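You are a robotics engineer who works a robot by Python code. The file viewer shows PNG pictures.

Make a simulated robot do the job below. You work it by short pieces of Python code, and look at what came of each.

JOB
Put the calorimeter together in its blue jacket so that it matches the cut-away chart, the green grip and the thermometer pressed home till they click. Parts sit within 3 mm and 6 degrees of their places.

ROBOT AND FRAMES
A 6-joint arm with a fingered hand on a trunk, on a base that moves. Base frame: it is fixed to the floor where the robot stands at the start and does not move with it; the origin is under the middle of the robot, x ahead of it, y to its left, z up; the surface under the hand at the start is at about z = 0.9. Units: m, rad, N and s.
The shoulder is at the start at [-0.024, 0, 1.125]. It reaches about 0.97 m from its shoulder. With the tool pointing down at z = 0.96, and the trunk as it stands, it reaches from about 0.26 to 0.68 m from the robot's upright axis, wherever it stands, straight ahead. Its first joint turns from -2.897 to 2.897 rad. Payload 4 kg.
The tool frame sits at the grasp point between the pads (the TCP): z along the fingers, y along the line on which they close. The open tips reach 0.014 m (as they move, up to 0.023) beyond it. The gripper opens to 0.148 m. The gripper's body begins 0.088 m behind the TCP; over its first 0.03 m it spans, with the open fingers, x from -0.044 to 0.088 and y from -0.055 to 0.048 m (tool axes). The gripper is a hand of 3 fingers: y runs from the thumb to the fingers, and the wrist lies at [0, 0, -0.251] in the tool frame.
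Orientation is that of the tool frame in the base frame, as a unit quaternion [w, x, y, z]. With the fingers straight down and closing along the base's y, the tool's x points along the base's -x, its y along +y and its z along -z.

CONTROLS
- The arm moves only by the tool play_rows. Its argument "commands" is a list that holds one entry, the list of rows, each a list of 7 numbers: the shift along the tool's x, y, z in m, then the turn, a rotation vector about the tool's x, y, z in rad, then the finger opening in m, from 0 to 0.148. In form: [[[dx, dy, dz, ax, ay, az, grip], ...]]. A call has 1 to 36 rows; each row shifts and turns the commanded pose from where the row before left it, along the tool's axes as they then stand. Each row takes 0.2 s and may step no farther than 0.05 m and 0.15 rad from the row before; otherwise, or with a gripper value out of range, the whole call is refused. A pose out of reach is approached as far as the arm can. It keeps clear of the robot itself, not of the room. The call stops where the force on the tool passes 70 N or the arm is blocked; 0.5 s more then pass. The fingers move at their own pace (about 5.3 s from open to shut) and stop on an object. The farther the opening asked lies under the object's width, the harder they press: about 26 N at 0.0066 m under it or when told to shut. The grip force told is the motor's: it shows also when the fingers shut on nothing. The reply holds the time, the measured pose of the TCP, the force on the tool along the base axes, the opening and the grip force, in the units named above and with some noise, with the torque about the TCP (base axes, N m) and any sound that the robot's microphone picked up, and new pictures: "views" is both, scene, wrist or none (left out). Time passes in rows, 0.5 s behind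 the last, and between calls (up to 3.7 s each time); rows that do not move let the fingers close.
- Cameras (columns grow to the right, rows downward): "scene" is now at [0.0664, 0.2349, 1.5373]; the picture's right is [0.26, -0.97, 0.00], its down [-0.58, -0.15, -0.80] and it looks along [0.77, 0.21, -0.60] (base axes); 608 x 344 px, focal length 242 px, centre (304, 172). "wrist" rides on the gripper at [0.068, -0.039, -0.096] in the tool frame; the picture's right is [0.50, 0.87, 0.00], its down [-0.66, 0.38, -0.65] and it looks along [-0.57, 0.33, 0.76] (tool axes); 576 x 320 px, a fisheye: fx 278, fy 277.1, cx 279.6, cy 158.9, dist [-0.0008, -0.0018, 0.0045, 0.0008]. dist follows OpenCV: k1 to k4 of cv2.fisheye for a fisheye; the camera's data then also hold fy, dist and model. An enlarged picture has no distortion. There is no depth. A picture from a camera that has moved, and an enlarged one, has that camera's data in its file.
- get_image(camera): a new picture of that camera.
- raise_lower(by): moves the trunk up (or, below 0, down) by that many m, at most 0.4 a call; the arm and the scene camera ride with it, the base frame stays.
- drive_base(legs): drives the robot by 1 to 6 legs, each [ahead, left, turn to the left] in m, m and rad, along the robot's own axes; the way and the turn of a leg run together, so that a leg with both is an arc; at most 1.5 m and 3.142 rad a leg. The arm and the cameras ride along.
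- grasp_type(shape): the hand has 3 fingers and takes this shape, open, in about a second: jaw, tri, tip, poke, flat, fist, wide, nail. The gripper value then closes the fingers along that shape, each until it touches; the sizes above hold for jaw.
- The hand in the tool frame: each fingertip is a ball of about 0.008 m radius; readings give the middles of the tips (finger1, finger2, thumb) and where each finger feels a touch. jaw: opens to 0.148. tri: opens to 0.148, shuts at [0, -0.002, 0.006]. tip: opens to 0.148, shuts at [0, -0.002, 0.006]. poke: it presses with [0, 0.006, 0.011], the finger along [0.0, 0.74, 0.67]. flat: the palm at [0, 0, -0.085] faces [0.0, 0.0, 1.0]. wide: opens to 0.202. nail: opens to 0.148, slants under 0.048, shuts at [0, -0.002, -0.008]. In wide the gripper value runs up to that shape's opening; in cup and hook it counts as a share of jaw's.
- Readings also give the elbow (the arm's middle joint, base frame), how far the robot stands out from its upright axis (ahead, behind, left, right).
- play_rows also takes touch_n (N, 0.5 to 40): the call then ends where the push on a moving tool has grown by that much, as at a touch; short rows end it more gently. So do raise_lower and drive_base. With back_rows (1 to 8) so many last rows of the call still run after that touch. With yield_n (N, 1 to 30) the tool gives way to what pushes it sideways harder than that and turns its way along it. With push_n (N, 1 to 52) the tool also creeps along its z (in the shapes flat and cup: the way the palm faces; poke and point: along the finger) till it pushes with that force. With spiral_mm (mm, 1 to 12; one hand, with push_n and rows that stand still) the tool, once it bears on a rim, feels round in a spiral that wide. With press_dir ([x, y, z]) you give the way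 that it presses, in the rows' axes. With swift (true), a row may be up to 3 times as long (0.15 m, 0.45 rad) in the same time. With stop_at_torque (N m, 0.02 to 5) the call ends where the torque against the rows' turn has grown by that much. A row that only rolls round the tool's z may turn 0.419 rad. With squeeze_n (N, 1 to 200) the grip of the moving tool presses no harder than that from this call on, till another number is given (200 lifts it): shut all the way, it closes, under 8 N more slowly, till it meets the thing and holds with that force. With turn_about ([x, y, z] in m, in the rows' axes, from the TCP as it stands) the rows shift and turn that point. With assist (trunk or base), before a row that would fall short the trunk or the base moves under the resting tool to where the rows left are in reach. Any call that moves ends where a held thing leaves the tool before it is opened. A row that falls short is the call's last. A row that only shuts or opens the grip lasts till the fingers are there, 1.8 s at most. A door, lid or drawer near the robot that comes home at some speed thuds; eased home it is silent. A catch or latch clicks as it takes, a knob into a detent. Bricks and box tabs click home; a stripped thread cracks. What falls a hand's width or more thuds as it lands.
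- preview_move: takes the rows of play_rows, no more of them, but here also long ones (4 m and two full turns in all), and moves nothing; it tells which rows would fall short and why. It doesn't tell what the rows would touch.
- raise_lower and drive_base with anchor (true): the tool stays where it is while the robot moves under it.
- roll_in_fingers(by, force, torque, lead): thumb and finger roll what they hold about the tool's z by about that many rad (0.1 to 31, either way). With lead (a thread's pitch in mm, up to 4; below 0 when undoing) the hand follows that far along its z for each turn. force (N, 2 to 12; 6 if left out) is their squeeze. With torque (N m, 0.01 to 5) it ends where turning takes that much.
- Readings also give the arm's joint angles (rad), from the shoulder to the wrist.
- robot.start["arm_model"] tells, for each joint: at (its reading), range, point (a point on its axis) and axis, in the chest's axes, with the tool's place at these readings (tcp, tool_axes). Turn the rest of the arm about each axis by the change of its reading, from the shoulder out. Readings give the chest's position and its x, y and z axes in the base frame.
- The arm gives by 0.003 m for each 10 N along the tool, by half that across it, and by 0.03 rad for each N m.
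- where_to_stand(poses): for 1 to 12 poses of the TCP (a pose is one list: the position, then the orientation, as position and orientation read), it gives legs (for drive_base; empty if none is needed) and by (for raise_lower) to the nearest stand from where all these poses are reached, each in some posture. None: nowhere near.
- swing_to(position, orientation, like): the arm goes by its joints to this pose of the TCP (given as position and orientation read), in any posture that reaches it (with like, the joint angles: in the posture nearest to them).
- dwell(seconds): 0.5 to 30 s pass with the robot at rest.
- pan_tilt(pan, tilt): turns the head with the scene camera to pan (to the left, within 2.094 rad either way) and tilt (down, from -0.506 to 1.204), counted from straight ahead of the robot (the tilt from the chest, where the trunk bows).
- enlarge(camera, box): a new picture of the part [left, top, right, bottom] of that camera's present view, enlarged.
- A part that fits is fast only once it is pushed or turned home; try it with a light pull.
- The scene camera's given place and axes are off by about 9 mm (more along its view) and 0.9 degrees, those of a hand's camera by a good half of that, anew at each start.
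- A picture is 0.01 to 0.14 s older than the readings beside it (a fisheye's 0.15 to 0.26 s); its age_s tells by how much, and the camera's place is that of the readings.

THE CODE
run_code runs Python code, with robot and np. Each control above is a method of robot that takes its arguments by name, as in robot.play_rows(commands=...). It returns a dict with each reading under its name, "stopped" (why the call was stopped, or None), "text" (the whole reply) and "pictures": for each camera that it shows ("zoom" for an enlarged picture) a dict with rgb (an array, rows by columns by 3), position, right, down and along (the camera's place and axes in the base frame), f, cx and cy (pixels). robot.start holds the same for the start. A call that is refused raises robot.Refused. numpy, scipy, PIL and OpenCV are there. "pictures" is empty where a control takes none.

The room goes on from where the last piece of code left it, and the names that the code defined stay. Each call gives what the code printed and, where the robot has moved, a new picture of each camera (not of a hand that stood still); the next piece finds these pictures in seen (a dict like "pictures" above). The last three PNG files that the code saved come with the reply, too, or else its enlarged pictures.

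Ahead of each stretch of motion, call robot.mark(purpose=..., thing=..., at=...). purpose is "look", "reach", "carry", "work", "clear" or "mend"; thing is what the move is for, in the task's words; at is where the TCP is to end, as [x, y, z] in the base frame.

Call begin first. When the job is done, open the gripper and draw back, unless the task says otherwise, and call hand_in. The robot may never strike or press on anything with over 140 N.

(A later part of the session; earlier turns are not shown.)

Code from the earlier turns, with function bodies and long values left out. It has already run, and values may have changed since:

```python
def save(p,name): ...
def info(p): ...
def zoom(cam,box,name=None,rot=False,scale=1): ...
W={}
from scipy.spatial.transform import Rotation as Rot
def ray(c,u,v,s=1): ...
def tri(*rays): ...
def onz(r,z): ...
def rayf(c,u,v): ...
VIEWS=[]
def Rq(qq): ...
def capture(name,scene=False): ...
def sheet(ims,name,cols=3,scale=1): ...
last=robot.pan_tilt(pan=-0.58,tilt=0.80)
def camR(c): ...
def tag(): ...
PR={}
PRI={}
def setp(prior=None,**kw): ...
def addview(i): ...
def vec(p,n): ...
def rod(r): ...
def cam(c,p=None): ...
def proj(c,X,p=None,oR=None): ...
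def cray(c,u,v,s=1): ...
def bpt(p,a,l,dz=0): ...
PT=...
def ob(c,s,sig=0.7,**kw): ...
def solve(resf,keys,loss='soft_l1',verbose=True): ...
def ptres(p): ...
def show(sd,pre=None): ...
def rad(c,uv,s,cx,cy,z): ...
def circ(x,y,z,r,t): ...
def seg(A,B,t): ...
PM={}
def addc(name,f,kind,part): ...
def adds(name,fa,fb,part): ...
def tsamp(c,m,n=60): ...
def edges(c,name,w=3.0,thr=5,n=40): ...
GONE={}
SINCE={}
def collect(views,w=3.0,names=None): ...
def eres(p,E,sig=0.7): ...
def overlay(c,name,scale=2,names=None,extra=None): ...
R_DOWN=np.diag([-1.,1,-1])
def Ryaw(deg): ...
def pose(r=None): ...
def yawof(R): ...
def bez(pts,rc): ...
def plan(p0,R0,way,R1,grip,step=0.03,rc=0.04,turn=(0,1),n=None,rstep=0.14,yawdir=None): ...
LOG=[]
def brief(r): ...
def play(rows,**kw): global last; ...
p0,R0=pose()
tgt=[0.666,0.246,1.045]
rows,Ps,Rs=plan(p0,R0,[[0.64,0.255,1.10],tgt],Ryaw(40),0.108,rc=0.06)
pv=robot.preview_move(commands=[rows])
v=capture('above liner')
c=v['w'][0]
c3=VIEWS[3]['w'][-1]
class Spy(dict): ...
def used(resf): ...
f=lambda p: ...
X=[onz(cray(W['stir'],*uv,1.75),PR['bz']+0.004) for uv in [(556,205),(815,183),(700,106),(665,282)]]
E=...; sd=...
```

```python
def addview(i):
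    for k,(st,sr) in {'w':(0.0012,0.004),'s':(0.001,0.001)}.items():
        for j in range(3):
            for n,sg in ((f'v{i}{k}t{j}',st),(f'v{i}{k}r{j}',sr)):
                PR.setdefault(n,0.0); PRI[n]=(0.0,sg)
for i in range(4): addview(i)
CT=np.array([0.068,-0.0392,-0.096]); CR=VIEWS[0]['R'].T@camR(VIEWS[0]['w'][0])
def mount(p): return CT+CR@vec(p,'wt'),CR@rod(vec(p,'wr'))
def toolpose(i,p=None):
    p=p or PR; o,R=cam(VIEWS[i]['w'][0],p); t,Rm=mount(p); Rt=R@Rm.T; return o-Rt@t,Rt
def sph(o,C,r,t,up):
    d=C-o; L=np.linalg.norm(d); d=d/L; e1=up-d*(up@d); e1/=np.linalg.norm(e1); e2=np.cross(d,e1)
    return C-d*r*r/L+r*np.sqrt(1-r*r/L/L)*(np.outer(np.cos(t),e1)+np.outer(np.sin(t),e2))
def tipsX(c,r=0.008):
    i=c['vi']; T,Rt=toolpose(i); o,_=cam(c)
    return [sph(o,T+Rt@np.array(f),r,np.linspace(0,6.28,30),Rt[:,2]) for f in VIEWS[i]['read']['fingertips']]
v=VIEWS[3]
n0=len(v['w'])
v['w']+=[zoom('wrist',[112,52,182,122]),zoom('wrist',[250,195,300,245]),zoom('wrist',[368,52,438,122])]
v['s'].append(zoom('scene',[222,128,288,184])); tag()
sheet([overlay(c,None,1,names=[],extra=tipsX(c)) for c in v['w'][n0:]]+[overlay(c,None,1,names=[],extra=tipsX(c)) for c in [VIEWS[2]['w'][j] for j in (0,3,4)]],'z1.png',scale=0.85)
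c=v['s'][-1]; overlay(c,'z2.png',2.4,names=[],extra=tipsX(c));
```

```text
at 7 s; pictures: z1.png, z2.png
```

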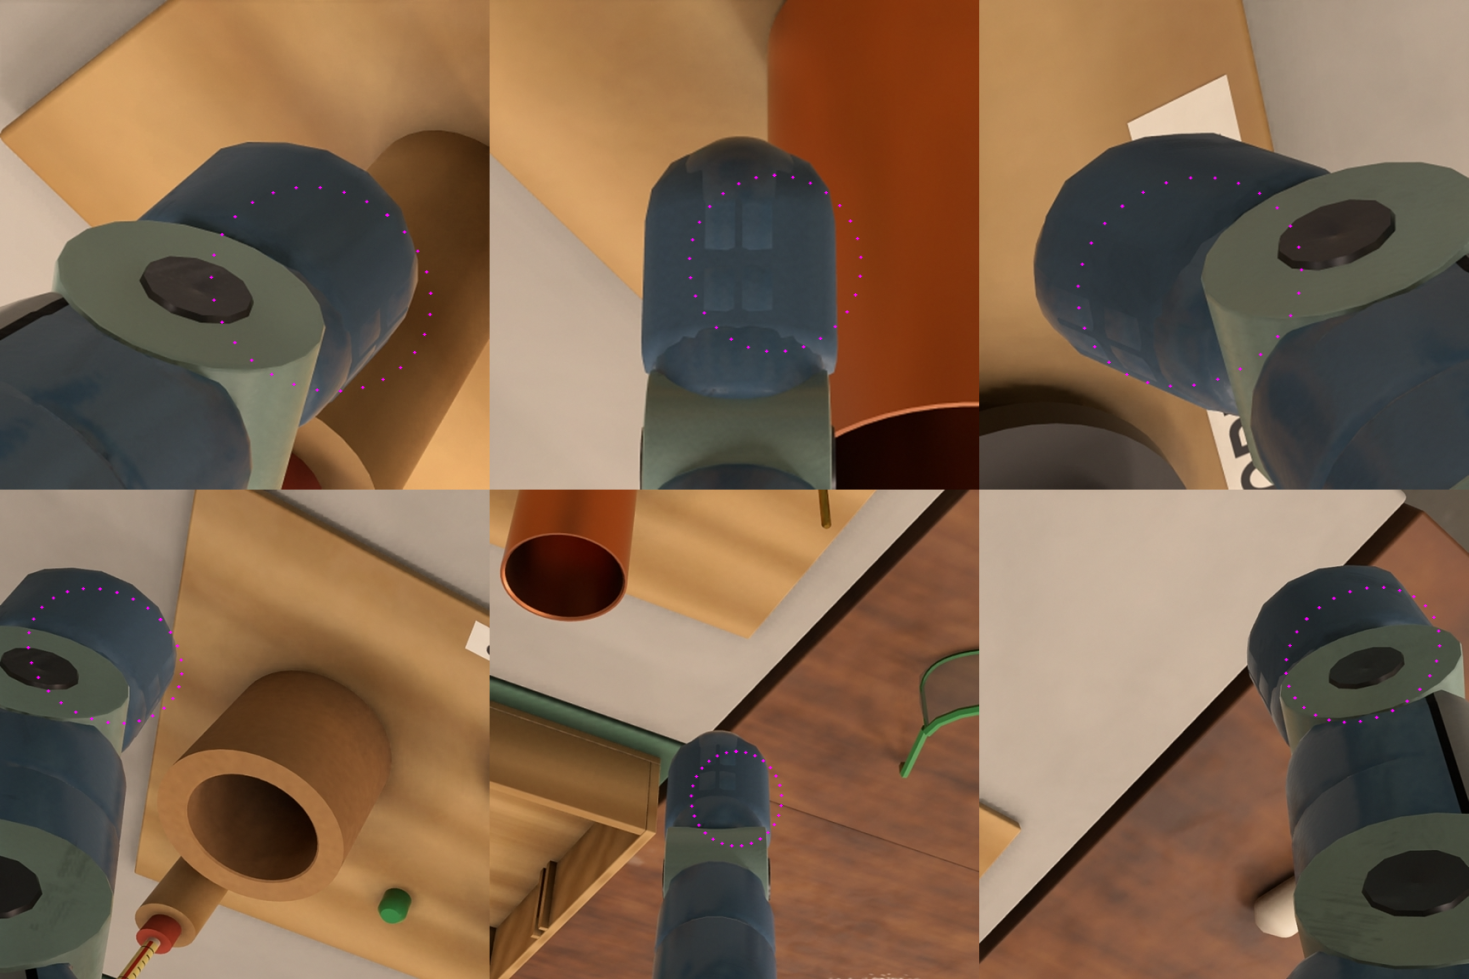

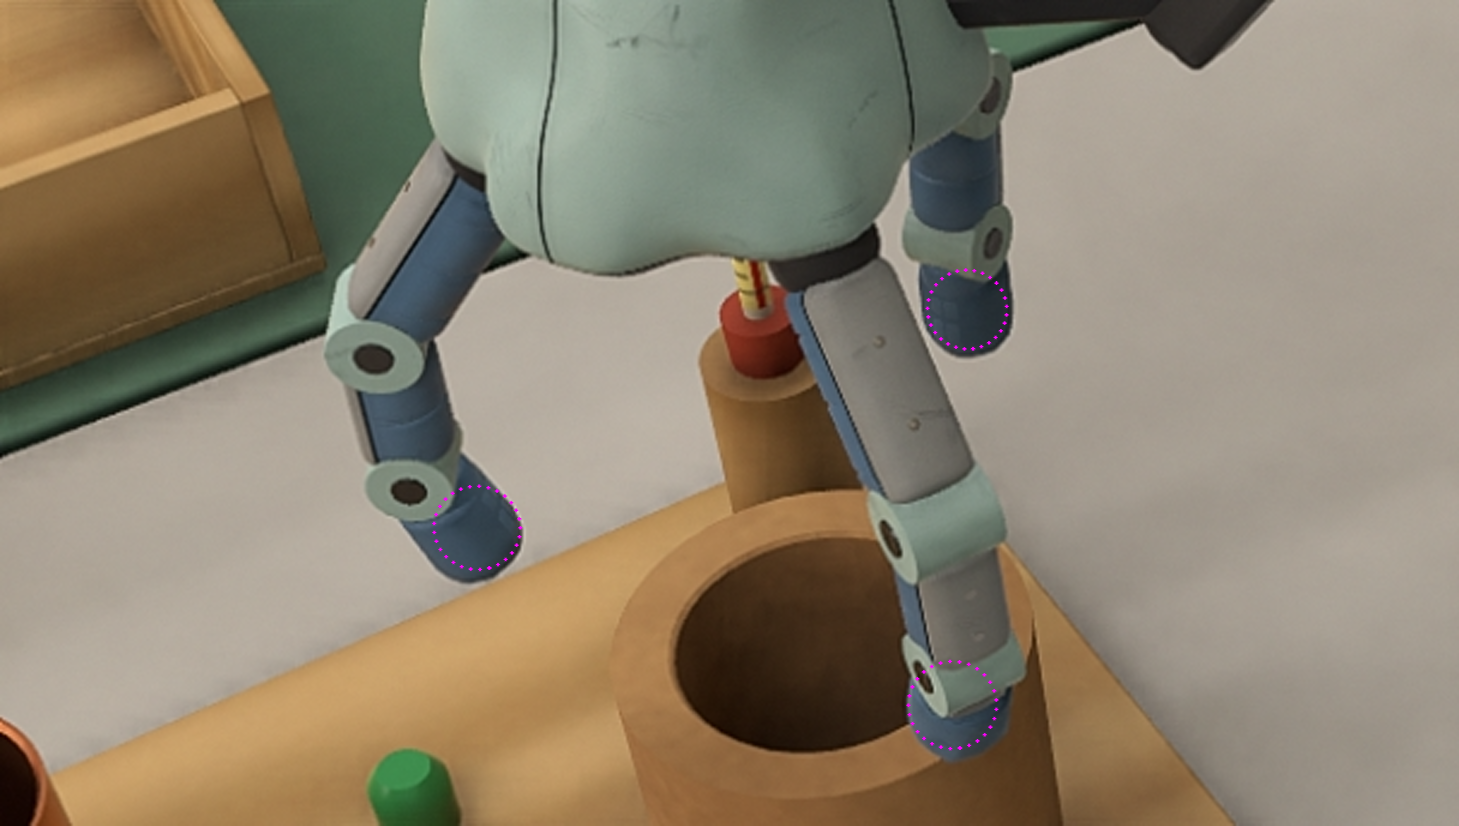

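```python
TIP=[]
def tipob(c,fi,pts,s,off=(0,0),sig=0.0007):
    TIP.append((c,fi,(np.array(pts,float)-off)/s,sig))
v=VIEWS[3]; T_=489.6
tipob(v['w'][n0],2,[(325,152),(368,180),(400,220),(417,262),(408,300)],.85)
tipob(v['w'][n0+1],1,[(740,137),(700,148),(668,168),(650,192),(644,235),(780,149),(810,168),(828,192),(835,235)],.85,(T_,0))
tipob(v['w'][n0+2],0,[(1145,135),(1090,158),(1058,195),(1036,250),(1042,298)],.85,(2*T_,0))
tipob(VIEWS[2]['w'][0],2,[(100,569),(145,592),(168,625),(176,665)],.85,(0,T_))
tipob(VIEWS[2]['w'][3],1,[(718,731),(690,742),(673,760),(669,780),(745,742),(765,762),(769,780)],.85,(T_,T_))
tipob(VIEWS[2]['w'][4],0,[(1345,566),(1290,580),(1258,610),(1248,650)],.85,(2*T_,T_))
c=v['s'][-1]
tipob(c,1,[(522,535),(510,565),(470,582),(440,568)],2.4); tipob(c,2,[(922,310),(935,345),(968,357),(1000,344),(1012,312)],2.4); tipob(c,0,[(909,715),(925,748),(955,760),(990,748),(1008,715)],2.4)
setp(0.001,tipr=0.009); setp(0.0007,tipdz=0.0)
def tipres(p):
    out=[]
    for c,fi,uv,sg in TIP:
        T,Rt=toolpose(c['vi'],p); o,R=cam(c,p)
        C=T+Rt@(np.array(VIEWS[c['vi']]['read']['fingertips'][fi])+[0,0,p['tipdz']])
        d=np.c_[(uv[:,0]-c['cx'])/c['f'],(uv[:,1]-c['cy'])/c['f'],np.ones(len(uv))]@R.T; d/=np.linalg.norm(d,axis=1)[:,None]
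        out.append((np.linalg.norm(np.cross(C-o,d),axis=1)-p['tipr'])/sg)
    return np.concatenate(out)
fall=lambda p:np.r_[ptres(p),eres(p,E,1.0),tipres(p)]
sd=solve(fall,used(fall))
show(sd); show(sd,('v0wt','v2wt','v3wt','v0wr','v2wr','v3wr'))
for i in (0,2,3):
    T,Rt=toolpose(i); print(i,T,T-VIEWS[i]['pos'],Rt[:,2],VIEWS[i]['R'][:,2])
```

```text
rms 0.5005109700912529 5305
wt0 0.0029±0.0004; wr0 0.0024±0.0023; wt1 0.0023±0.0006; wr1 -0.0001±0.0025; wt2 -0.0034±0.0007; wr2 0.0034±0.0020; st0 -0.0056±0.0013; sr0 -0.0261±0.0009; st1 -0.0034±0.0012; sr1 -0.0153±0.0020; st2 0.0041±0.0016; sr2 0.0038±0.0018; bx 0.6635±0.0011; by 0.3684±0.0010; bz 0.9098±0.0014; ba 0.1580±0.0025; bw 0.1980±0.0006; bd 0.1288±0.0004; lx0 -0.1237±0.0004; lx1 -0.1079±0.0003; ly0 -0.0647±0.0003; ly1 0.0650±0.0003; rodx 0.5624±0.0011; rody 0.4616±0.0011; rodz 1.0551±0.0013; holex 0.6031±0.0010; holey 0.3457±0.0009; covz 0.9246±0.0014; canx 0.6958±0.0012; cany 0.4241±0.0011; canz 1.0027±0.0013; linx 0.6669±0.0011; liny 0.2477±0.0009; linz 1.0005±0.0013; thx 0.7568±0.0018; thy 0.2323±0.0011; colz 1.0094±0.0016; thz 1.1158±0.0014; grx 0.7386±0.0015; gry 0.3327±0.0012; grz 0.9267±0.0017; jx 0.5493±0.0010; jy 0.0286±0.0010; jz 0.9973±0.0013; jro 0.0508±0.0001; jri 0.0433±0.0001; linro 0.0421±0.0001; linri 0.0299±0.0001; canro 0.0285±0.0001; covx 0.5999±0.0010; covy 0.3644±0.0009; covr 0.0348±0.0001; ringx 0.5587±0.0010; ringy 0.4440±0.0010; ringr 0.0239±0.0001; bigx 0.5980±0.0010; bigy 0.3762±0.0010; bigr 0.0060±0.0000; holer 0.0026±0.0000; tz 0.9010±0.0015; tipr 0.0090±0.0002; tipdz 0.0001±0.0007
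v0wt0 0.0005±0.0008; v0wr0 -0.0013±0.0025; v0wt1 -0.0005±0.0008; v0wr1 -0.0015±0.0022; v0wt2 0.0005±0.0008; v0wr2 0.0014±0.0021; v2wt0 0.0001±0.0007; v2wr0 -0.0038±0.0025; v2wt1 -0.0003±0.0008; v2wr1 0.0003±0.0023; v2wt2 -0.0010±0.0008; v2wr2 -0.0004±0.0021; v3wt0 -0.0009±0.0010; v3wr0 0.0067±0.0023; v3wt1 0.0003±0.0009; v3wr1 0.0046±0.0024; v3wt2 0.0003±0.0008; v3wr2 -0.0025±0.0021
0 [0.3252 0.1165 1.2344] [-0.0004 -0.0002  0.0006] [ 0.0015 -0.0013 -1.    ] [ 0.  0. -1.]
2 [0.4439 0.3207 1.2343] [-0.0003  0.0004  0.0005] [ 0.0012 -0.003  -1.    ] [ 0.002   0.0001 -1.    ]
3 [0.6648 0.2461 1.0442] [-0.0007  0.0003  0.0011] [-0.0038  0.0049 -1.    ] [-0.0019 -0.0007 -1.    ]
at 7 s; pictures: none, as the robot has not moved
```

```python
def rel(d,grip,R1=None,**kw):
    p0,R0=pose(); d=np.atleast_2d(d)
    return plan(p0,R0,[p0+x for x in d],R0 if R1 is None else R1,grip,**kw)[0]
def hold(g,n): return [[0,0,0,0,0,0,float(g)]]*n
robot.mark(purpose='reach',thing='cork liner',at=[0.667,0.2477,1.001])
play(rel([0.0021,0.0016,-0.0425],0.098,step=0.014))
def snap(name,wb=(),sb=()):
    v={'name':name,'pos':np.array(last['position']),'R':Rq(last['orientation']),'read':{k:x for k,x in last.items() if k!='pictures'},'w':[zoom('wrist',b_) for b_ in wb],'s':[zoom('scene',b_) for b_ in sb]}
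    VIEWS.append(v); tag(); addview(len(VIEWS)-1); return len(VIEWS)-1
def fitview(i,ws=(8,4,2),names=None,extra=()):
    for w in ws:
        Ei=collect([i],w,names); f=lambda p:eres(p,Ei,1.0)
        sd=solve(f,[k for k in used(f) if k.startswith((f'v{i}w',f'v{i}s')) or k in extra],verbose=(w==ws[-1]))
    T,Rt=toolpose(i); print('view',i,'true TCP',T,'minus read',T-VIEWS[i]['pos'],'z axis',Rt[:,2],'yaw %.2f'%yawof(Rt),sorted(set(e['name'] for e in Ei)))
    return sd
i=snap('at liner',[[150,0,410,220],[200,140,380,300]],[[215,130,315,215]])
fitview(i); overlay(VIEWS[i]['w'][0],'z1.png',1.5); c=VIEWS[i]['s'][0]; overlay(c,'z2.png',extra=tipsX(c,0.009));
```

```text
t 8.7 pos [0.6675 0.2476 1.0014] yaw 40.0 zaxis [ 0.0007 -0.0019 -1.    ] stopped None
wrist_force: [0.1, -1.2, -0.4]
torque: [0.0, 0.02, 0.03]
gripper_width: 0.0969
finger_force: 0.0
fingertips: [[0.0489, 0.0274, 0.0057], [-0.0494, 0.0283, 0.0065], [-0.0005, -0.0573, 0.0055]]
joint angles: [-0.023, 0.49, 0.0, 1.518, -0.005, 1.0, -2.098]
joints allow a turn about the tool's z of: [5.061, -0.873]
trunk travel left (down, up): [-0.275, 0.042]
chest position: [0.0849, 0.1505, 1.1292]
rms 0.5096885354946143 623
view 4 true TCP [0.6669 0.2483 1.0041] minus read [-0.0006  0.0007  0.0027] z axis [ 0.0002 -0.0023 -1.    ] yaw 40.08 ['CD', 'cb', 'co', 'jb', 'jo', 'lb', 'li', 'lo', 'ro', 'vh', 'vo']
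at 9 s; pictures: scene, wrist, z1.png, z2.png
```

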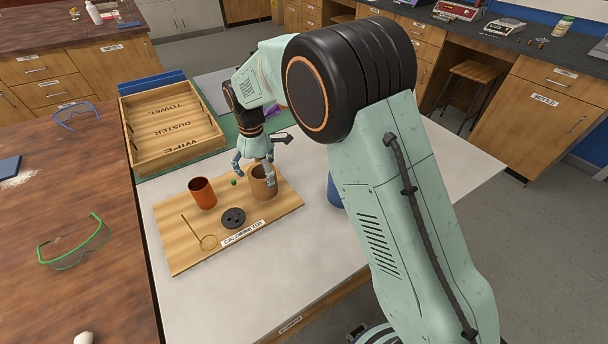

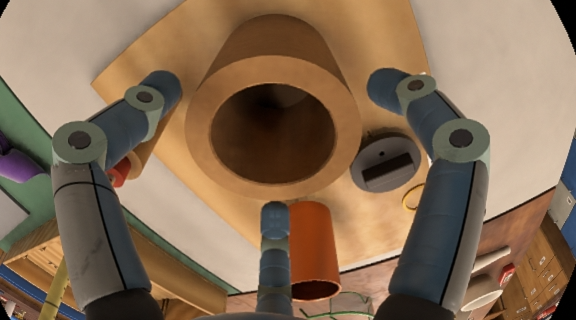

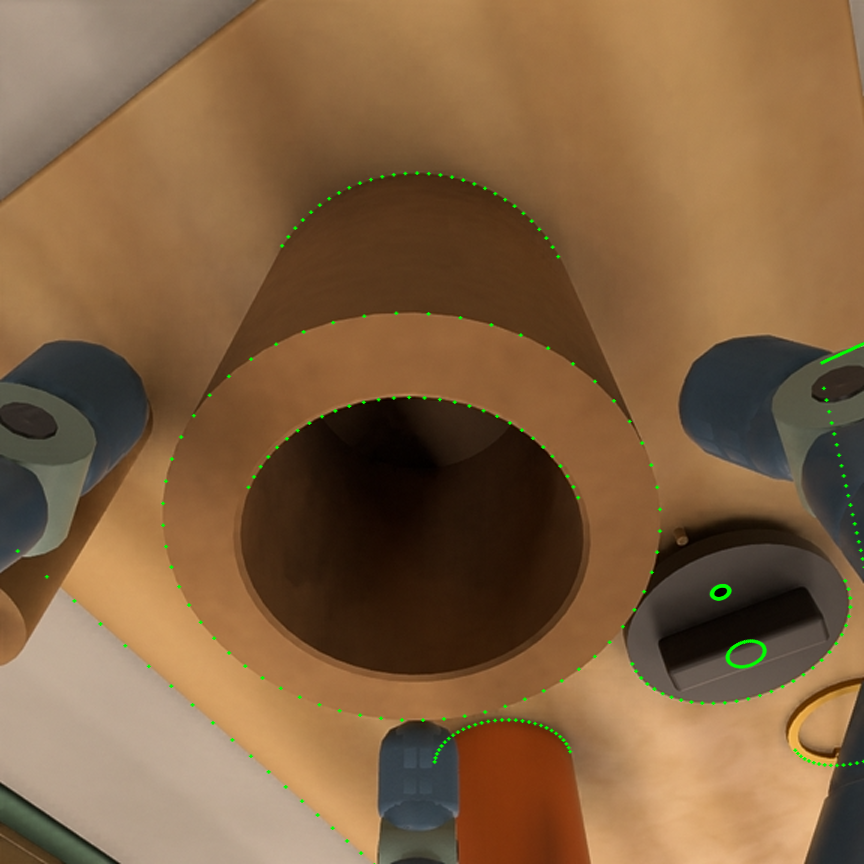

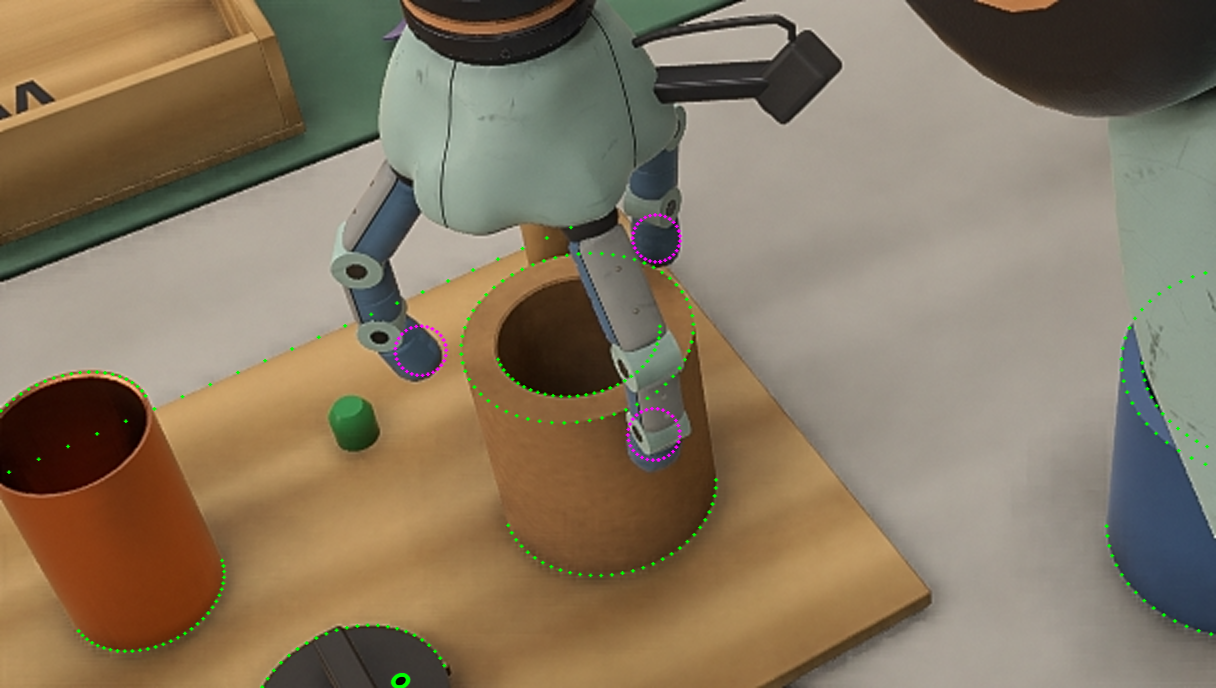

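```python
r=robot.get_image(camera='wrist'); print(r['text'],info(r['pictures']['wrist'])); print(info(VIEWS[4]['w'][0]))
i=snap('at liner2',[[150,0,410,220],[200,140,380,300]],[[215,130,315,215]])
fitview(i); print(info(VIEWS[i]['w'][0]))
c=VIEWS[i]['s'][0]; overlay(c,'z2.png',extra=tipsX(c,0.009));
```

```text
taken {'position': array([0.6403, 0.1738, 1.0978]), 'right': array([-0.9398,  0.3418,  0.0002]), 'down': array([0.2591, 0.7118, 0.6528]), 'along': array([ 0.223 ,  0.6135, -0.7575]), 'f': 278.0, 'cx': 279.6, 'cy': 158.9, 'fy': 277.1, 'dist': array([-0.0008, -0.0018,  0.0045,  0.0008]), 'model': 'fisheye', 'age_s': 0.187}
{'position': array([0.6403, 0.1738, 1.0978]), 'right': array([-0.9398,  0.3418,  0.0002]), 'down': array([0.2591, 0.7118, 0.6528]), 'along': array([ 0.223 ,  0.6135, -0.7575]), 'f': 499.2, 'cx': 286.7, 'cy': 404.0, 'age_s': 0.187, 'vi': 4, 'k': 'w', 'R0': array([[-0.9398,  0.2591,  0.223 ],
       [ 0.3418,  0.7118,  0.6135],
       [ 0.0002,  0.6528, -0.7575]])}
rms 0.5130909733093576 636
view 5 true TCP [0.6669 0.2483 1.0041] minus read [-0.0006  0.0007  0.0027] z axis [-0.0001 -0.0021 -1.    ] yaw 40.09 ['CD', 'cb', 'co', 'jb', 'jo', 'lb', 'li', 'lo', 'ro', 'vh', 'vo']
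{'position': array([0.6403, 0.1738, 1.0978]), 'right': array([-0.9398,  0.3418,  0.0002]), 'down': array([0.2591, 0.7118, 0.6528]), 'along': array([ 0.223 ,  0.6135, -0.7575]), 'f': 499.2, 'cx': 286.7, 'cy': 404.0, 'age_s': 0.187, 'vi': 5, 'k': 'w', 'R0': array([[-0.9398,  0.2591,  0.223 ],
       [ 0.3418,  0.7118,  0.6135],
       [ 0.0002,  0.6528, -0.7575]])}
at 9 s; pictures: z2.png
```

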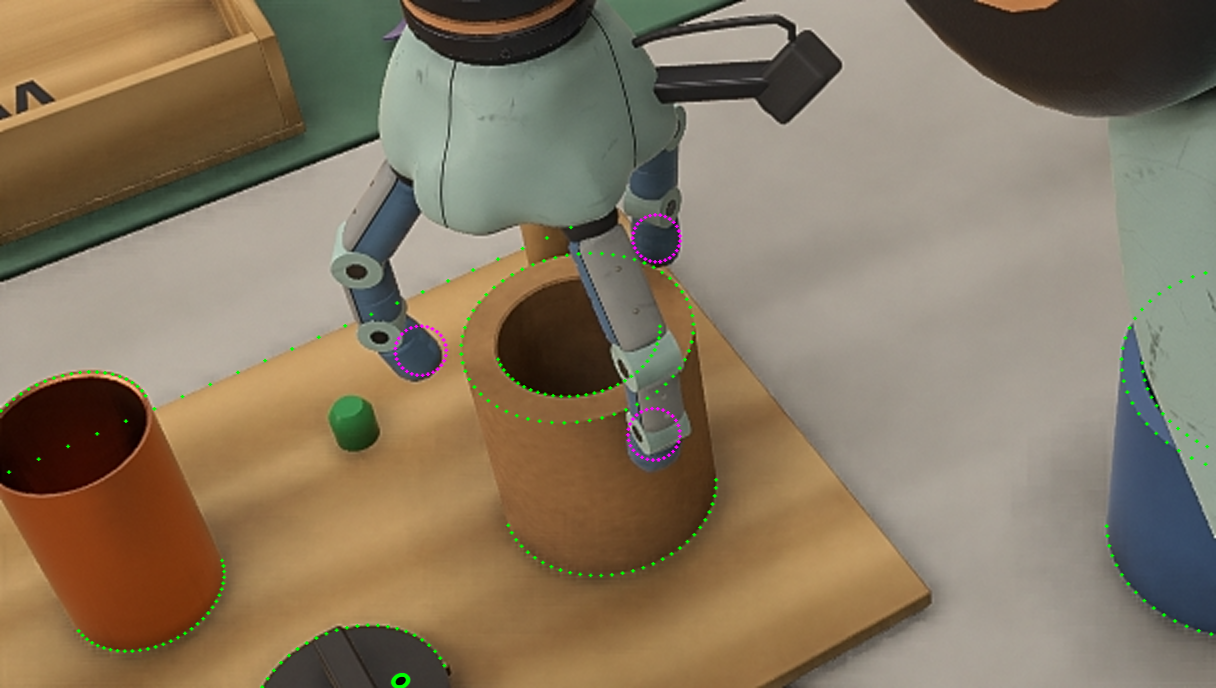

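```python
play(hold(0.074,4),squeeze_n=16)
i=snap('liner held',[[150,0,410,220],[200,140,380,300],[330,100,440,210]],[[215,130,315,215]])
fitview(i,names=[n for n in PM if PM[n]['part']!='lin'])
overlay(VIEWS[i]['w'][0],'z1.png',1.5,extra=tipsX(VIEWS[i]['w'][0],0.009)); c=VIEWS[i]['s'][0]; overlay(c,'z2.png',extra=tipsX(c,0.009));
```

```text
t 10.3 pos [0.6675 0.2475 1.0014] yaw 40.0 zaxis [ 0.0007 -0.0019 -1.    ] stopped None
wrist_force: [0.3, -0.3, 0.0]
mean force: [-0.06, 0.14, -0.2]
torque: [0.02, -0.01, 0.0]
gripper_width: 0.078
finger_force: 15.8
fingertips: [[0.04, 0.0236, 0.0057], [-0.0407, 0.0229, 0.0062], [-0.0007, -0.0475, 0.0056]]
touch: [[0.0357, 0.0212, 0.0062], [-0.0356, 0.0202, 0.0059], [0.001, -0.0434, 0.0067]]
joint angles: [-0.023, 0.49, 0.0, 1.518, -0.005, 1.0, -2.098]
joints allow a turn about the tool's z of: [5.061, -0.873]
trunk travel left (down, up): [-0.275, 0.042]
chest position: [0.0849, 0.1505, 1.1292]
rms 0.35136933961147215 321
view 6 true TCP [0.6663 0.2488 1.002 ] minus read [-0.0012  0.0013  0.0006] z axis [ 0.0045  0.0008 -1.    ] yaw 40.22 ['CD', 'L4L3', 'cb', 'jb', 'jo', 'vh', 'vo']
at 10 s; pictures: scene, wrist, z1.png, z2.png
```

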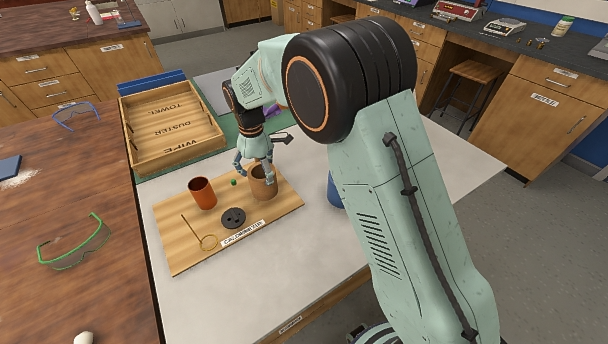

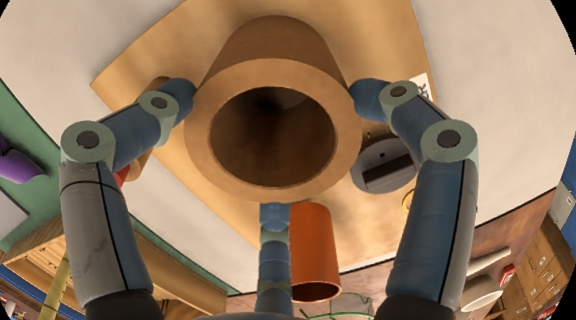

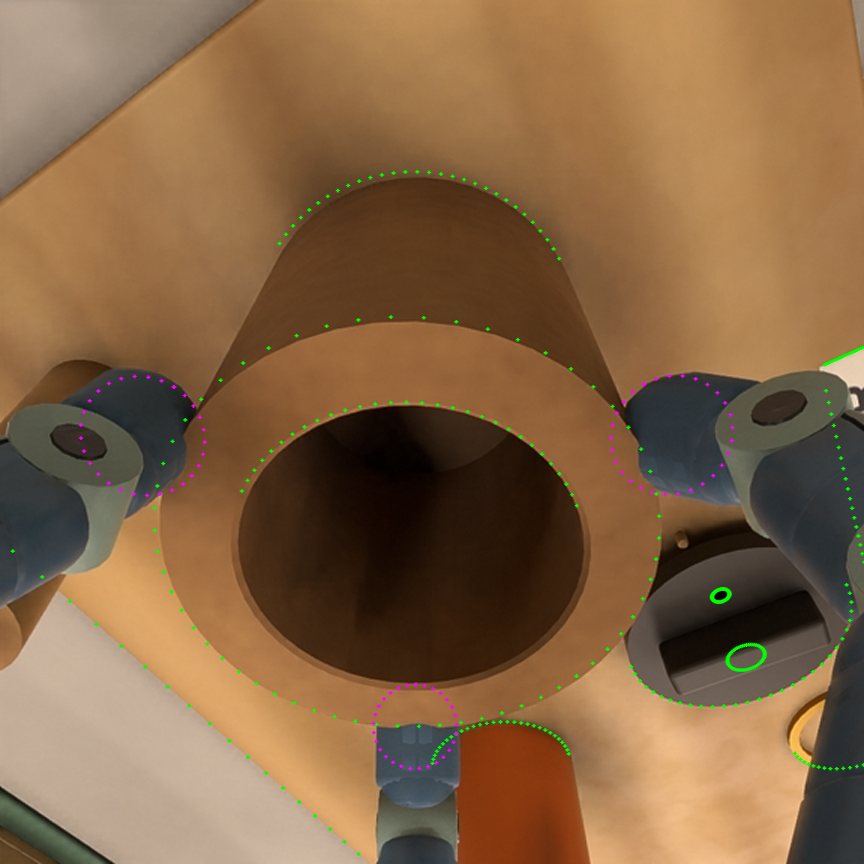

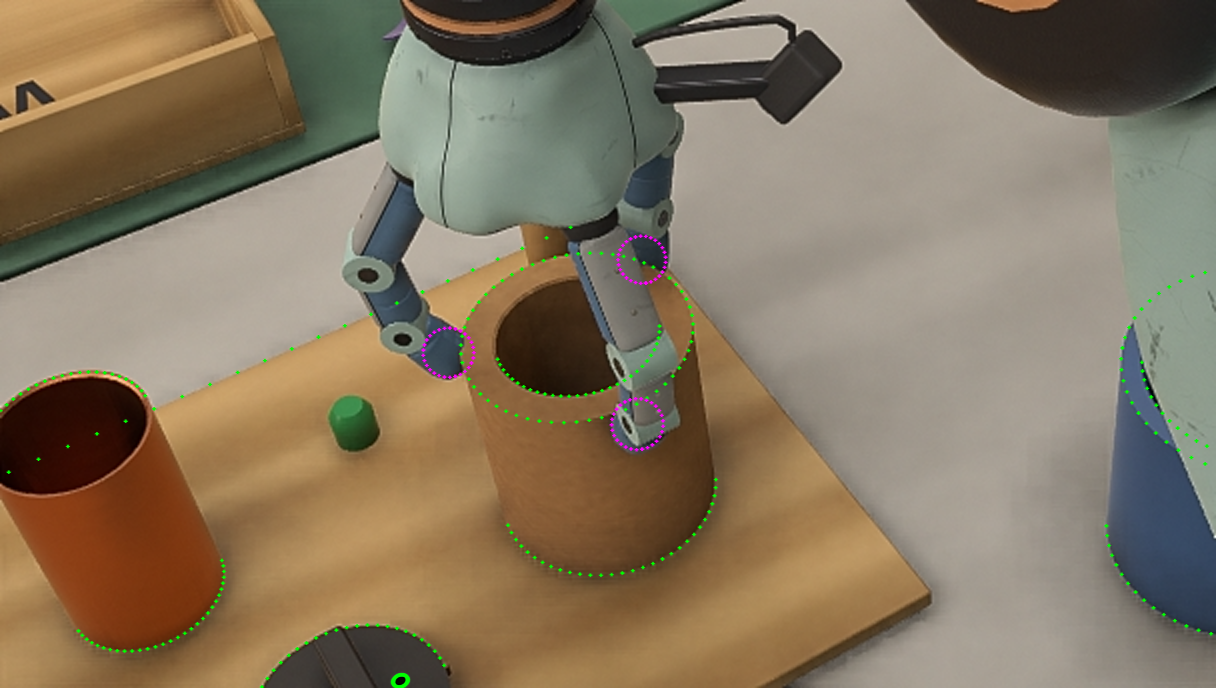

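```python
GONE['lin']=6
robot.mark(purpose='carry',thing='cork liner',at=[0.5495,0.028,1.015])
p0,R0=pose()
rows,Ps,Rs=plan(p0,R0,[[p0[0],p0[1],1.125],[0.5497,0.028,1.125],[0.5497,0.028,1.0975]],R0,0.074,rc=[0.09,0.025],step=0.03)
print(len(rows)); print(Ps)
play(rows+hold(0.074,2))
i=snap('liner over jacket',[[150,0,410,220],[190,0,370,70],[100,100,460,320]],[[300,120,400,215],[150,140,330,280]])
fitview(i)
overlay(VIEWS[i]['w'][0],'z1.png',1.5);overlay(VIEWS[i]['w'][1],'z3.png',1.5); c=VIEWS[i]['s'][0]; overlay(c,'z2.png',extra=tipsX(c,0.009));
```

```text
15
[[0.6675 0.2475 1.0014]
 [0.6675 0.2475 1.0064]
 [0.6675 0.2475 1.0212]
 [0.6673 0.2471 1.046 ]
 [0.6647 0.2422 1.0751]
 [0.6576 0.2291 1.1006]
 [0.6462 0.2077 1.1173]
 [0.6325 0.1823 1.1241]
 [0.6185 0.1562 1.125 ]
 [0.6044 0.13   1.125 ]
 [0.5904 0.1038 1.125 ]
 [0.5763 0.0776 1.125 ]
 [0.5622 0.0514 1.125 ]
 [0.5518 0.0318 1.1165]
 [0.5497 0.0281 1.1025]
 [0.5497 0.028  1.0975]]
t 13.8 pos [0.5498 0.0287 1.0979] yaw 40.0 zaxis [ 0.  0. -1.] stopped None
wrist_force: [0.7, 0.4, -0.1]
mean force: [-0.13, 0.06, -1.28]
torque: [0.02, 0.0, -0.02]
gripper_width: 0.078
finger_force: 16.2
fingertips: [[0.0402, 0.023, 0.0065], [-0.0385, 0.0228, 0.0063], [-0.0007, -0.0475, 0.0056]]
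touch: [[0.036, 0.0199, 0.0063], [-0.0351, 0.0201, 0.0067], [0.0007, -0.0429, 0.0049]]
joint angles: [0.459, 0.131, 0.0, 1.812, 0.065, 1.08, -2.611]
joints allow a turn about the tool's z of: [5.585, -0.349]
trunk travel left (down, up): [-0.275, 0.042]
chest position: [0.0849, 0.1505, 1.1292]
rms 0.9139785399305705 666
view 7 true TCP [0.549  0.0301 1.0994] minus read [-0.0008  0.0014  0.0015] z axis [ 0.0006 -0.0033 -1.    ] yaw 40.11 ['CD', 'L1L2', 'L2L4', 'L3L1', 'L4L3', 'cb', 'co', 'jb', 'ji', 'jo', 'ro', 'vb', 'vo']
at 14 s; pictures: scene, wrist, z1.png, z3.png, z2.png
```

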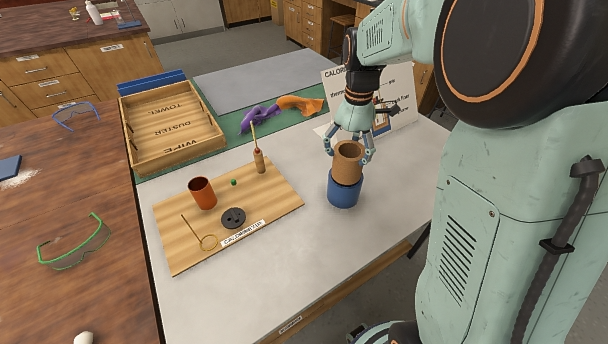

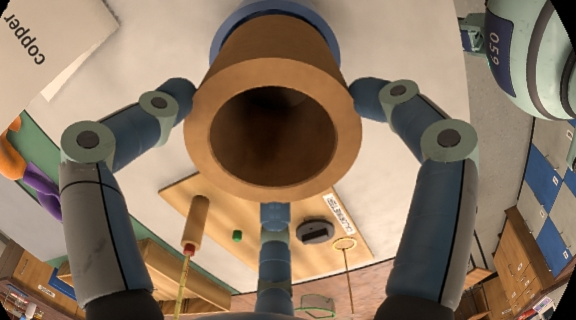

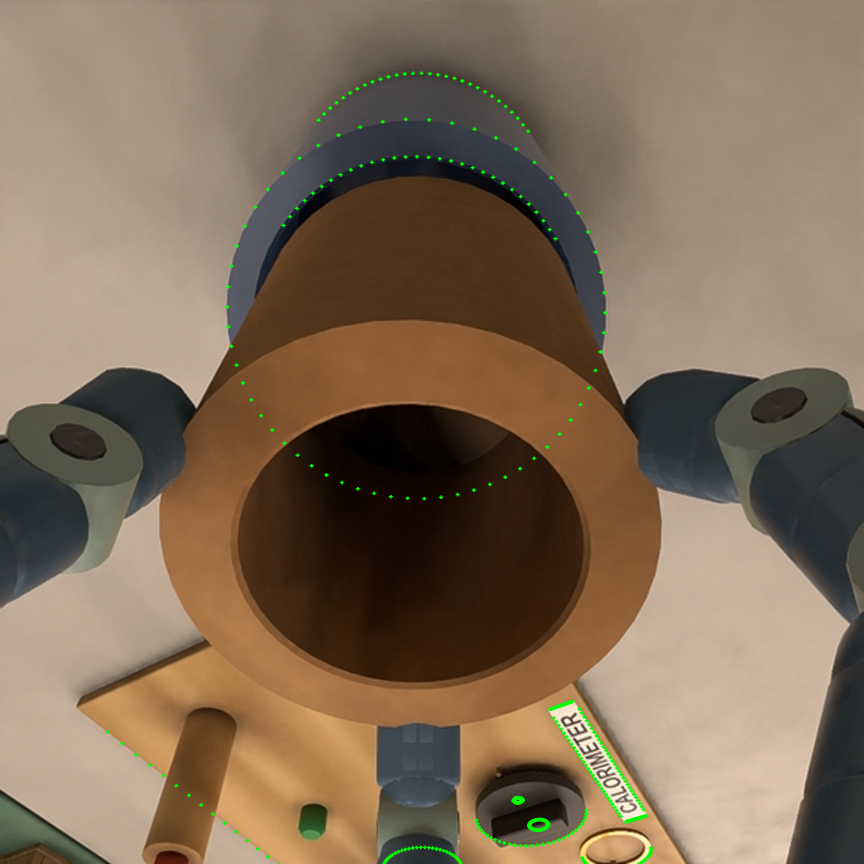

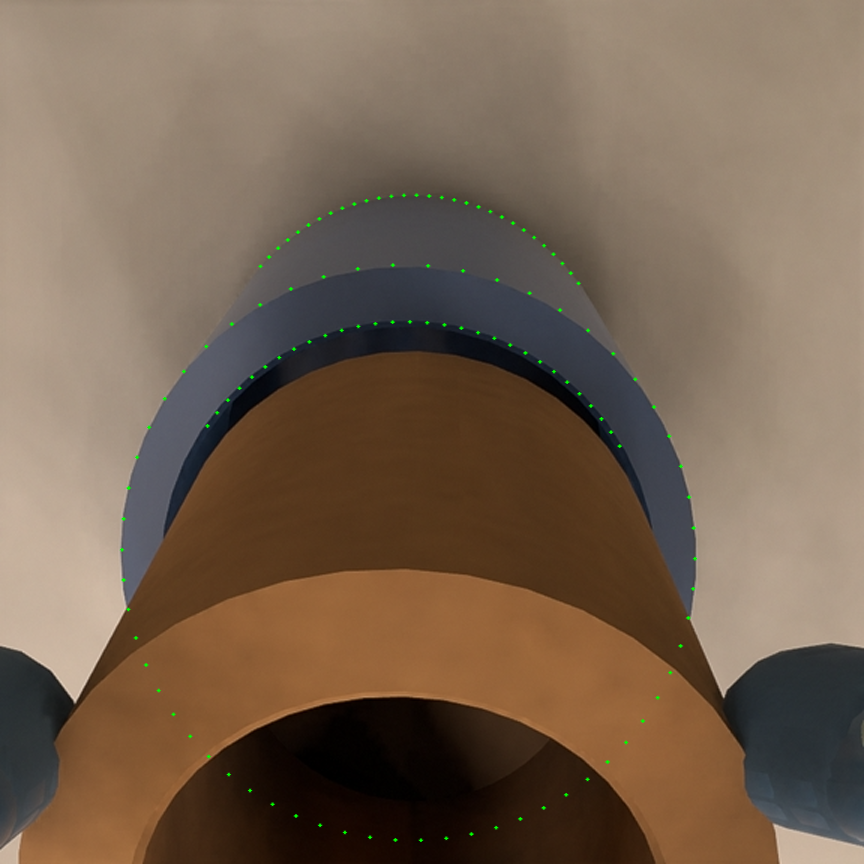

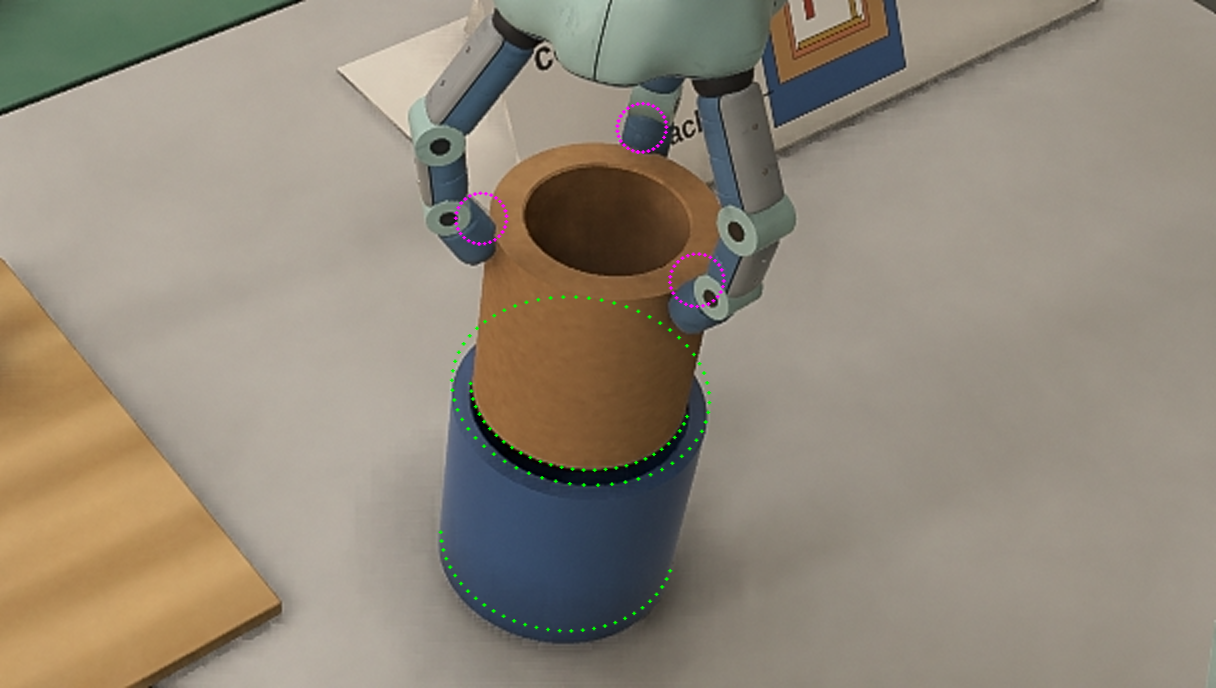

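```python
SREF=3
def sinit(i):
    for j in range(3):
        for q_ in 'tr':
            PR[f'v{i}s{q_}{j}']=PR[f'v{SREF}s{q_}{j}']; PRI[f'v{i}s{q_}{j}']=(PR[f'v{SREF}s{q_}{j}'],0.0002)
def collect(views,w=3.0,names=None,cams='ws'):
    E=[]
    for i in views:
        for k in cams:
            for c in VIEWS[i][k]:
                for n in (names or PM):
                    pt=PM[n]['part']
                    if i>=GONE.get(n,GONE.get(pt,999)) or i<SINCE.get(n,SINCE.get(pt,0)): continue
                    e=edges(c,n,w if k=='w' else min(w,2.5))
                    if e is not None and np.median(np.abs(np.diff(e['off'])))<0.35*max(1,w/4): E.append(e)
    return E
GONE['jo']=7
addc('jo2',lambda p:(p['jx'],p['jy'],p['jz'],p['jro']),'near','jack'); SINCE['jo2']=7
def heldc(name,part,fr,fdz,kind,off=lambda p:(0,0)):
    # circle on a part with pose part+x,y,z,a,b (a,b: tilt rotation vector)
    def f(p,t):
        Rr=rod([p[part+'a'],p[part+'b'],0]); ox,oy=off(p)
        return circ(ox,oy,fdz(p),fr(p),t)@Rr.T+[p[part+'x'],p[part+'y'],p[part+'z']]
    def cc(p):
        ox,oy=off(p); return (p[part+'x']+ox,p[part+'y']+oy,p[part+'z']+fdz(p),fr(p))
    PM[name]=dict(f=f,kind=kind,c=cc,part=part)
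def newheld(part,i,X,tilt=(0,0)):
    setp(None,**{part+'x':X[0],part+'y':X[1],part+'z':X[2]}); setp(0.02,**{part+'a':tilt[0],part+'b':tilt[1]}); SINCE[part]=i; GONE[part]=i+1
    return [part+k for k in 'xyzab']
sinit(7); sinit(6)
ob(VIEWS[7]['w'][0],1.5,1.0,grip=(311,832),C=(77,704))
fitview(7,ws=(3,2))
# global refit with the settled views
E=collect([0,2,3,4,6,7],2)
sd=solve(fall,used(fall)); show(sd)
T,Rt=toolpose(7)
ks=newheld('h7',7,T+[0,0,-0.0012])
heldc('h7o','h7',lambda p:p['linro'],lambda p:0,'all'); heldc('h7i','h7',lambda p:p['linri'],lambda p:0,'near'); heldc('h7b','h7',lambda p:p['linro'],lambda p:p['bz']-p['linz'],'near')
sd=fitview(7,ws=(4,2,1.5),extra=ks); show(sd,'h7')
bot=PM['h7b']['f'](PR,np.linspace(0,2*np.pi,8,endpoint=False)).mean(0); print('bottom',bot,'jacket',PT['jack'](PR))
overlay(VIEWS[7]['w'][1],'z3.png',1.5); c=VIEWS[7]['s'][0]; overlay(c,'z2.png',extra=tipsX(c,0.009));
```

```text
rms 0.5901634184145477 734
view 7 true TCP [0.549  0.03   1.0997] minus read [-0.0008  0.0013  0.0018] z axis [ 0.0007 -0.0033 -1.    ] yaw 40.12 ['CD', 'L1L2', 'L2L4', 'L3L1', 'L4L3', 'cb', 'co', 'jb', 'ji', 'jo2', 'ro', 'vb', 'vh', 'vo']
rms 0.4834118722741153 7131
wt0 0.0030±0.0003; wr0 0.0023±0.0016; wt1 0.0022±0.0006; wr1 -0.0013±0.0019; wt2 -0.0035±0.0007; wr2 0.0032±0.0017; st0 -0.0058±0.0011; sr0 -0.0262±0.0007; st1 -0.0031±0.0010; sr1 -0.0141±0.0015; st2 0.0042±0.0014; sr2 0.0042±0.0014; bx 0.6639±0.0008; by 0.3677±0.0008; bz 0.9092±0.0012; ba 0.1567±0.0020; bw 0.1981±0.0005; bd 0.1288±0.0003; lx0 -0.1238±0.0003; lx1 -0.1078±0.0003; ly0 -0.0647±0.0002; ly1 0.0651±0.0002; rodx 0.5628±0.0008; rody 0.4612±0.0009; rodz 1.0545±0.0011; holex 0.6035±0.0007; holey 0.3452±0.0007; covz 0.9239±0.0011; canx 0.6962±0.0008; cany 0.4234±0.0008; canz 1.0024±0.0011; linx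 0.6670±0.0007; liny 0.2471±0.0006; linz 1.0000±0.0011; thx 0.7570±0.0015; thy 0.2316±0.0008; colz 1.0088±0.0015; thz 1.1153±0.0013; grx 0.7392±0.0011; gry 0.3320±0.0009; grz 0.9255±0.0014; jx 0.5490±0.0007; jy 0.0281±0.0007; jz 0.9970±0.0011; jro 0.0507±0.0001; jri 0.0435±0.0001; linro 0.0422±0.0001; linri 0.0299±0.0001; canro 0.0285±0.0001; covx 0.6003±0.0007; covy 0.3639±0.0007; covr 0.0348±0.0001; ringx 0.5592±0.0007; ringy 0.4436±0.0008; ringr 0.0239±0.0001; bigx 0.5984±0.0007; bigy 0.3757±0.0007; bigr 0.0060±0.0000; holer 0.0026±0.0000; tz 0.9004±0.0012; tipr 0.0090±0.0002; tipdz 0.0002±0.0007
rms 0.3138973903405114 1345
view 7 true TCP [0.5487 0.0295 1.0983] minus read [-0.0011  0.0008  0.0004] z axis [ 0.0007 -0.0023 -1.    ] yaw 40.08 ['CD', 'L1L2', 'L2L4', 'L3L1', 'L4L3', 'cb', 'co', 'h7b', 'h7i', 'h7o', 'jb', 'ji', 'jo2', 'ro', 'vb', 'vh', 'vo']
h7x 0.5490±0.0001; h7y 0.0292±0.0001; h7z 1.0964±0.0001; h7a 0.0018±0.0006; h7b 0.0049±0.0009
bottom [0.5486 0.0293 1.0056] jacket [0.549  0.0281 0.997 ]
at 14 s; pictures: z3.png, z2.png
```

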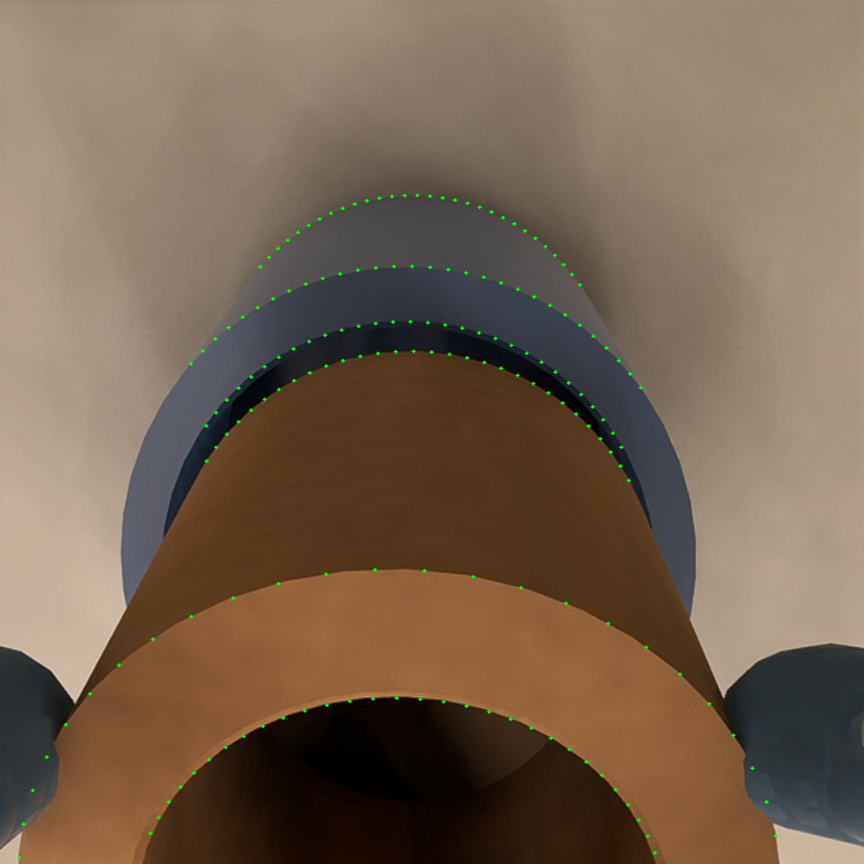

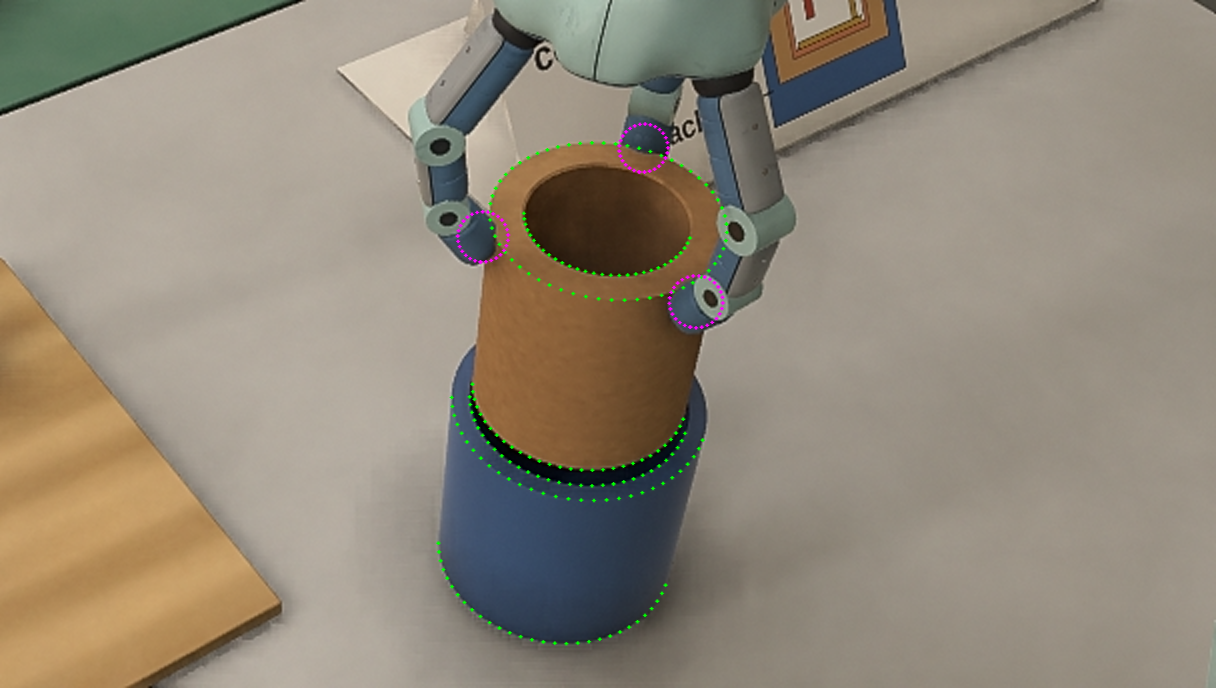

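```python
def down(dxy,dz,grip,first=0.004,step=0.005,tail=0.003,rot=None):
    p0,R0=pose(); rows=[]
    def row(d,r=(0,0,0)): rows.append([*map(float,R0.T@np.array(d)),*map(float,R0.T@np.array(r)),float(grip)])
    row([dxy[0],dxy[1],-first],rot if rot is not None else (0,0,0))
    if rot is not None: R0=rod(rot)@R0
    m=dz-first-tail; n=int(np.ceil(m/step-1e-6))
    for _ in range(n): row([0,0,-m/n])
    if tail>0:
        for _ in range(2): row([0,0,-tail/2])
    return rows
play(down([0.0003,-0.0012],0.0855,0.074,tail=0.004),touch_n=5);
```

```text
t 17.9 pos [0.5492 0.0277 1.0146] yaw 40.0 zaxis [ 0.  0. -1.] stopped None
wrist_force: [-0.8, -0.6, 0.1]
torque: [-0.02, 0.02, -0.02]
gripper_width: 0.0779
finger_force: 15.2
fingertips: [[0.0412, 0.0243, 0.0062], [-0.0385, 0.0228, 0.0063], [-0.0007, -0.0475, 0.0056]]
touch: [[0.0362, 0.0209, 0.0065], [-0.0356, 0.0194, 0.0063], [0.0009, -0.0433, 0.006]]
joint angles: [0.45, 0.239, 0.0, 1.925, 0.075, 0.859, -2.621]
joints allow a turn about the tool's z of: [5.585, -0.349]
trunk travel left (down, up): [-0.275, 0.042]
chest position: [0.0849, 0.1505, 1.1293]
at 18 s; pictures: scene, wrist
```

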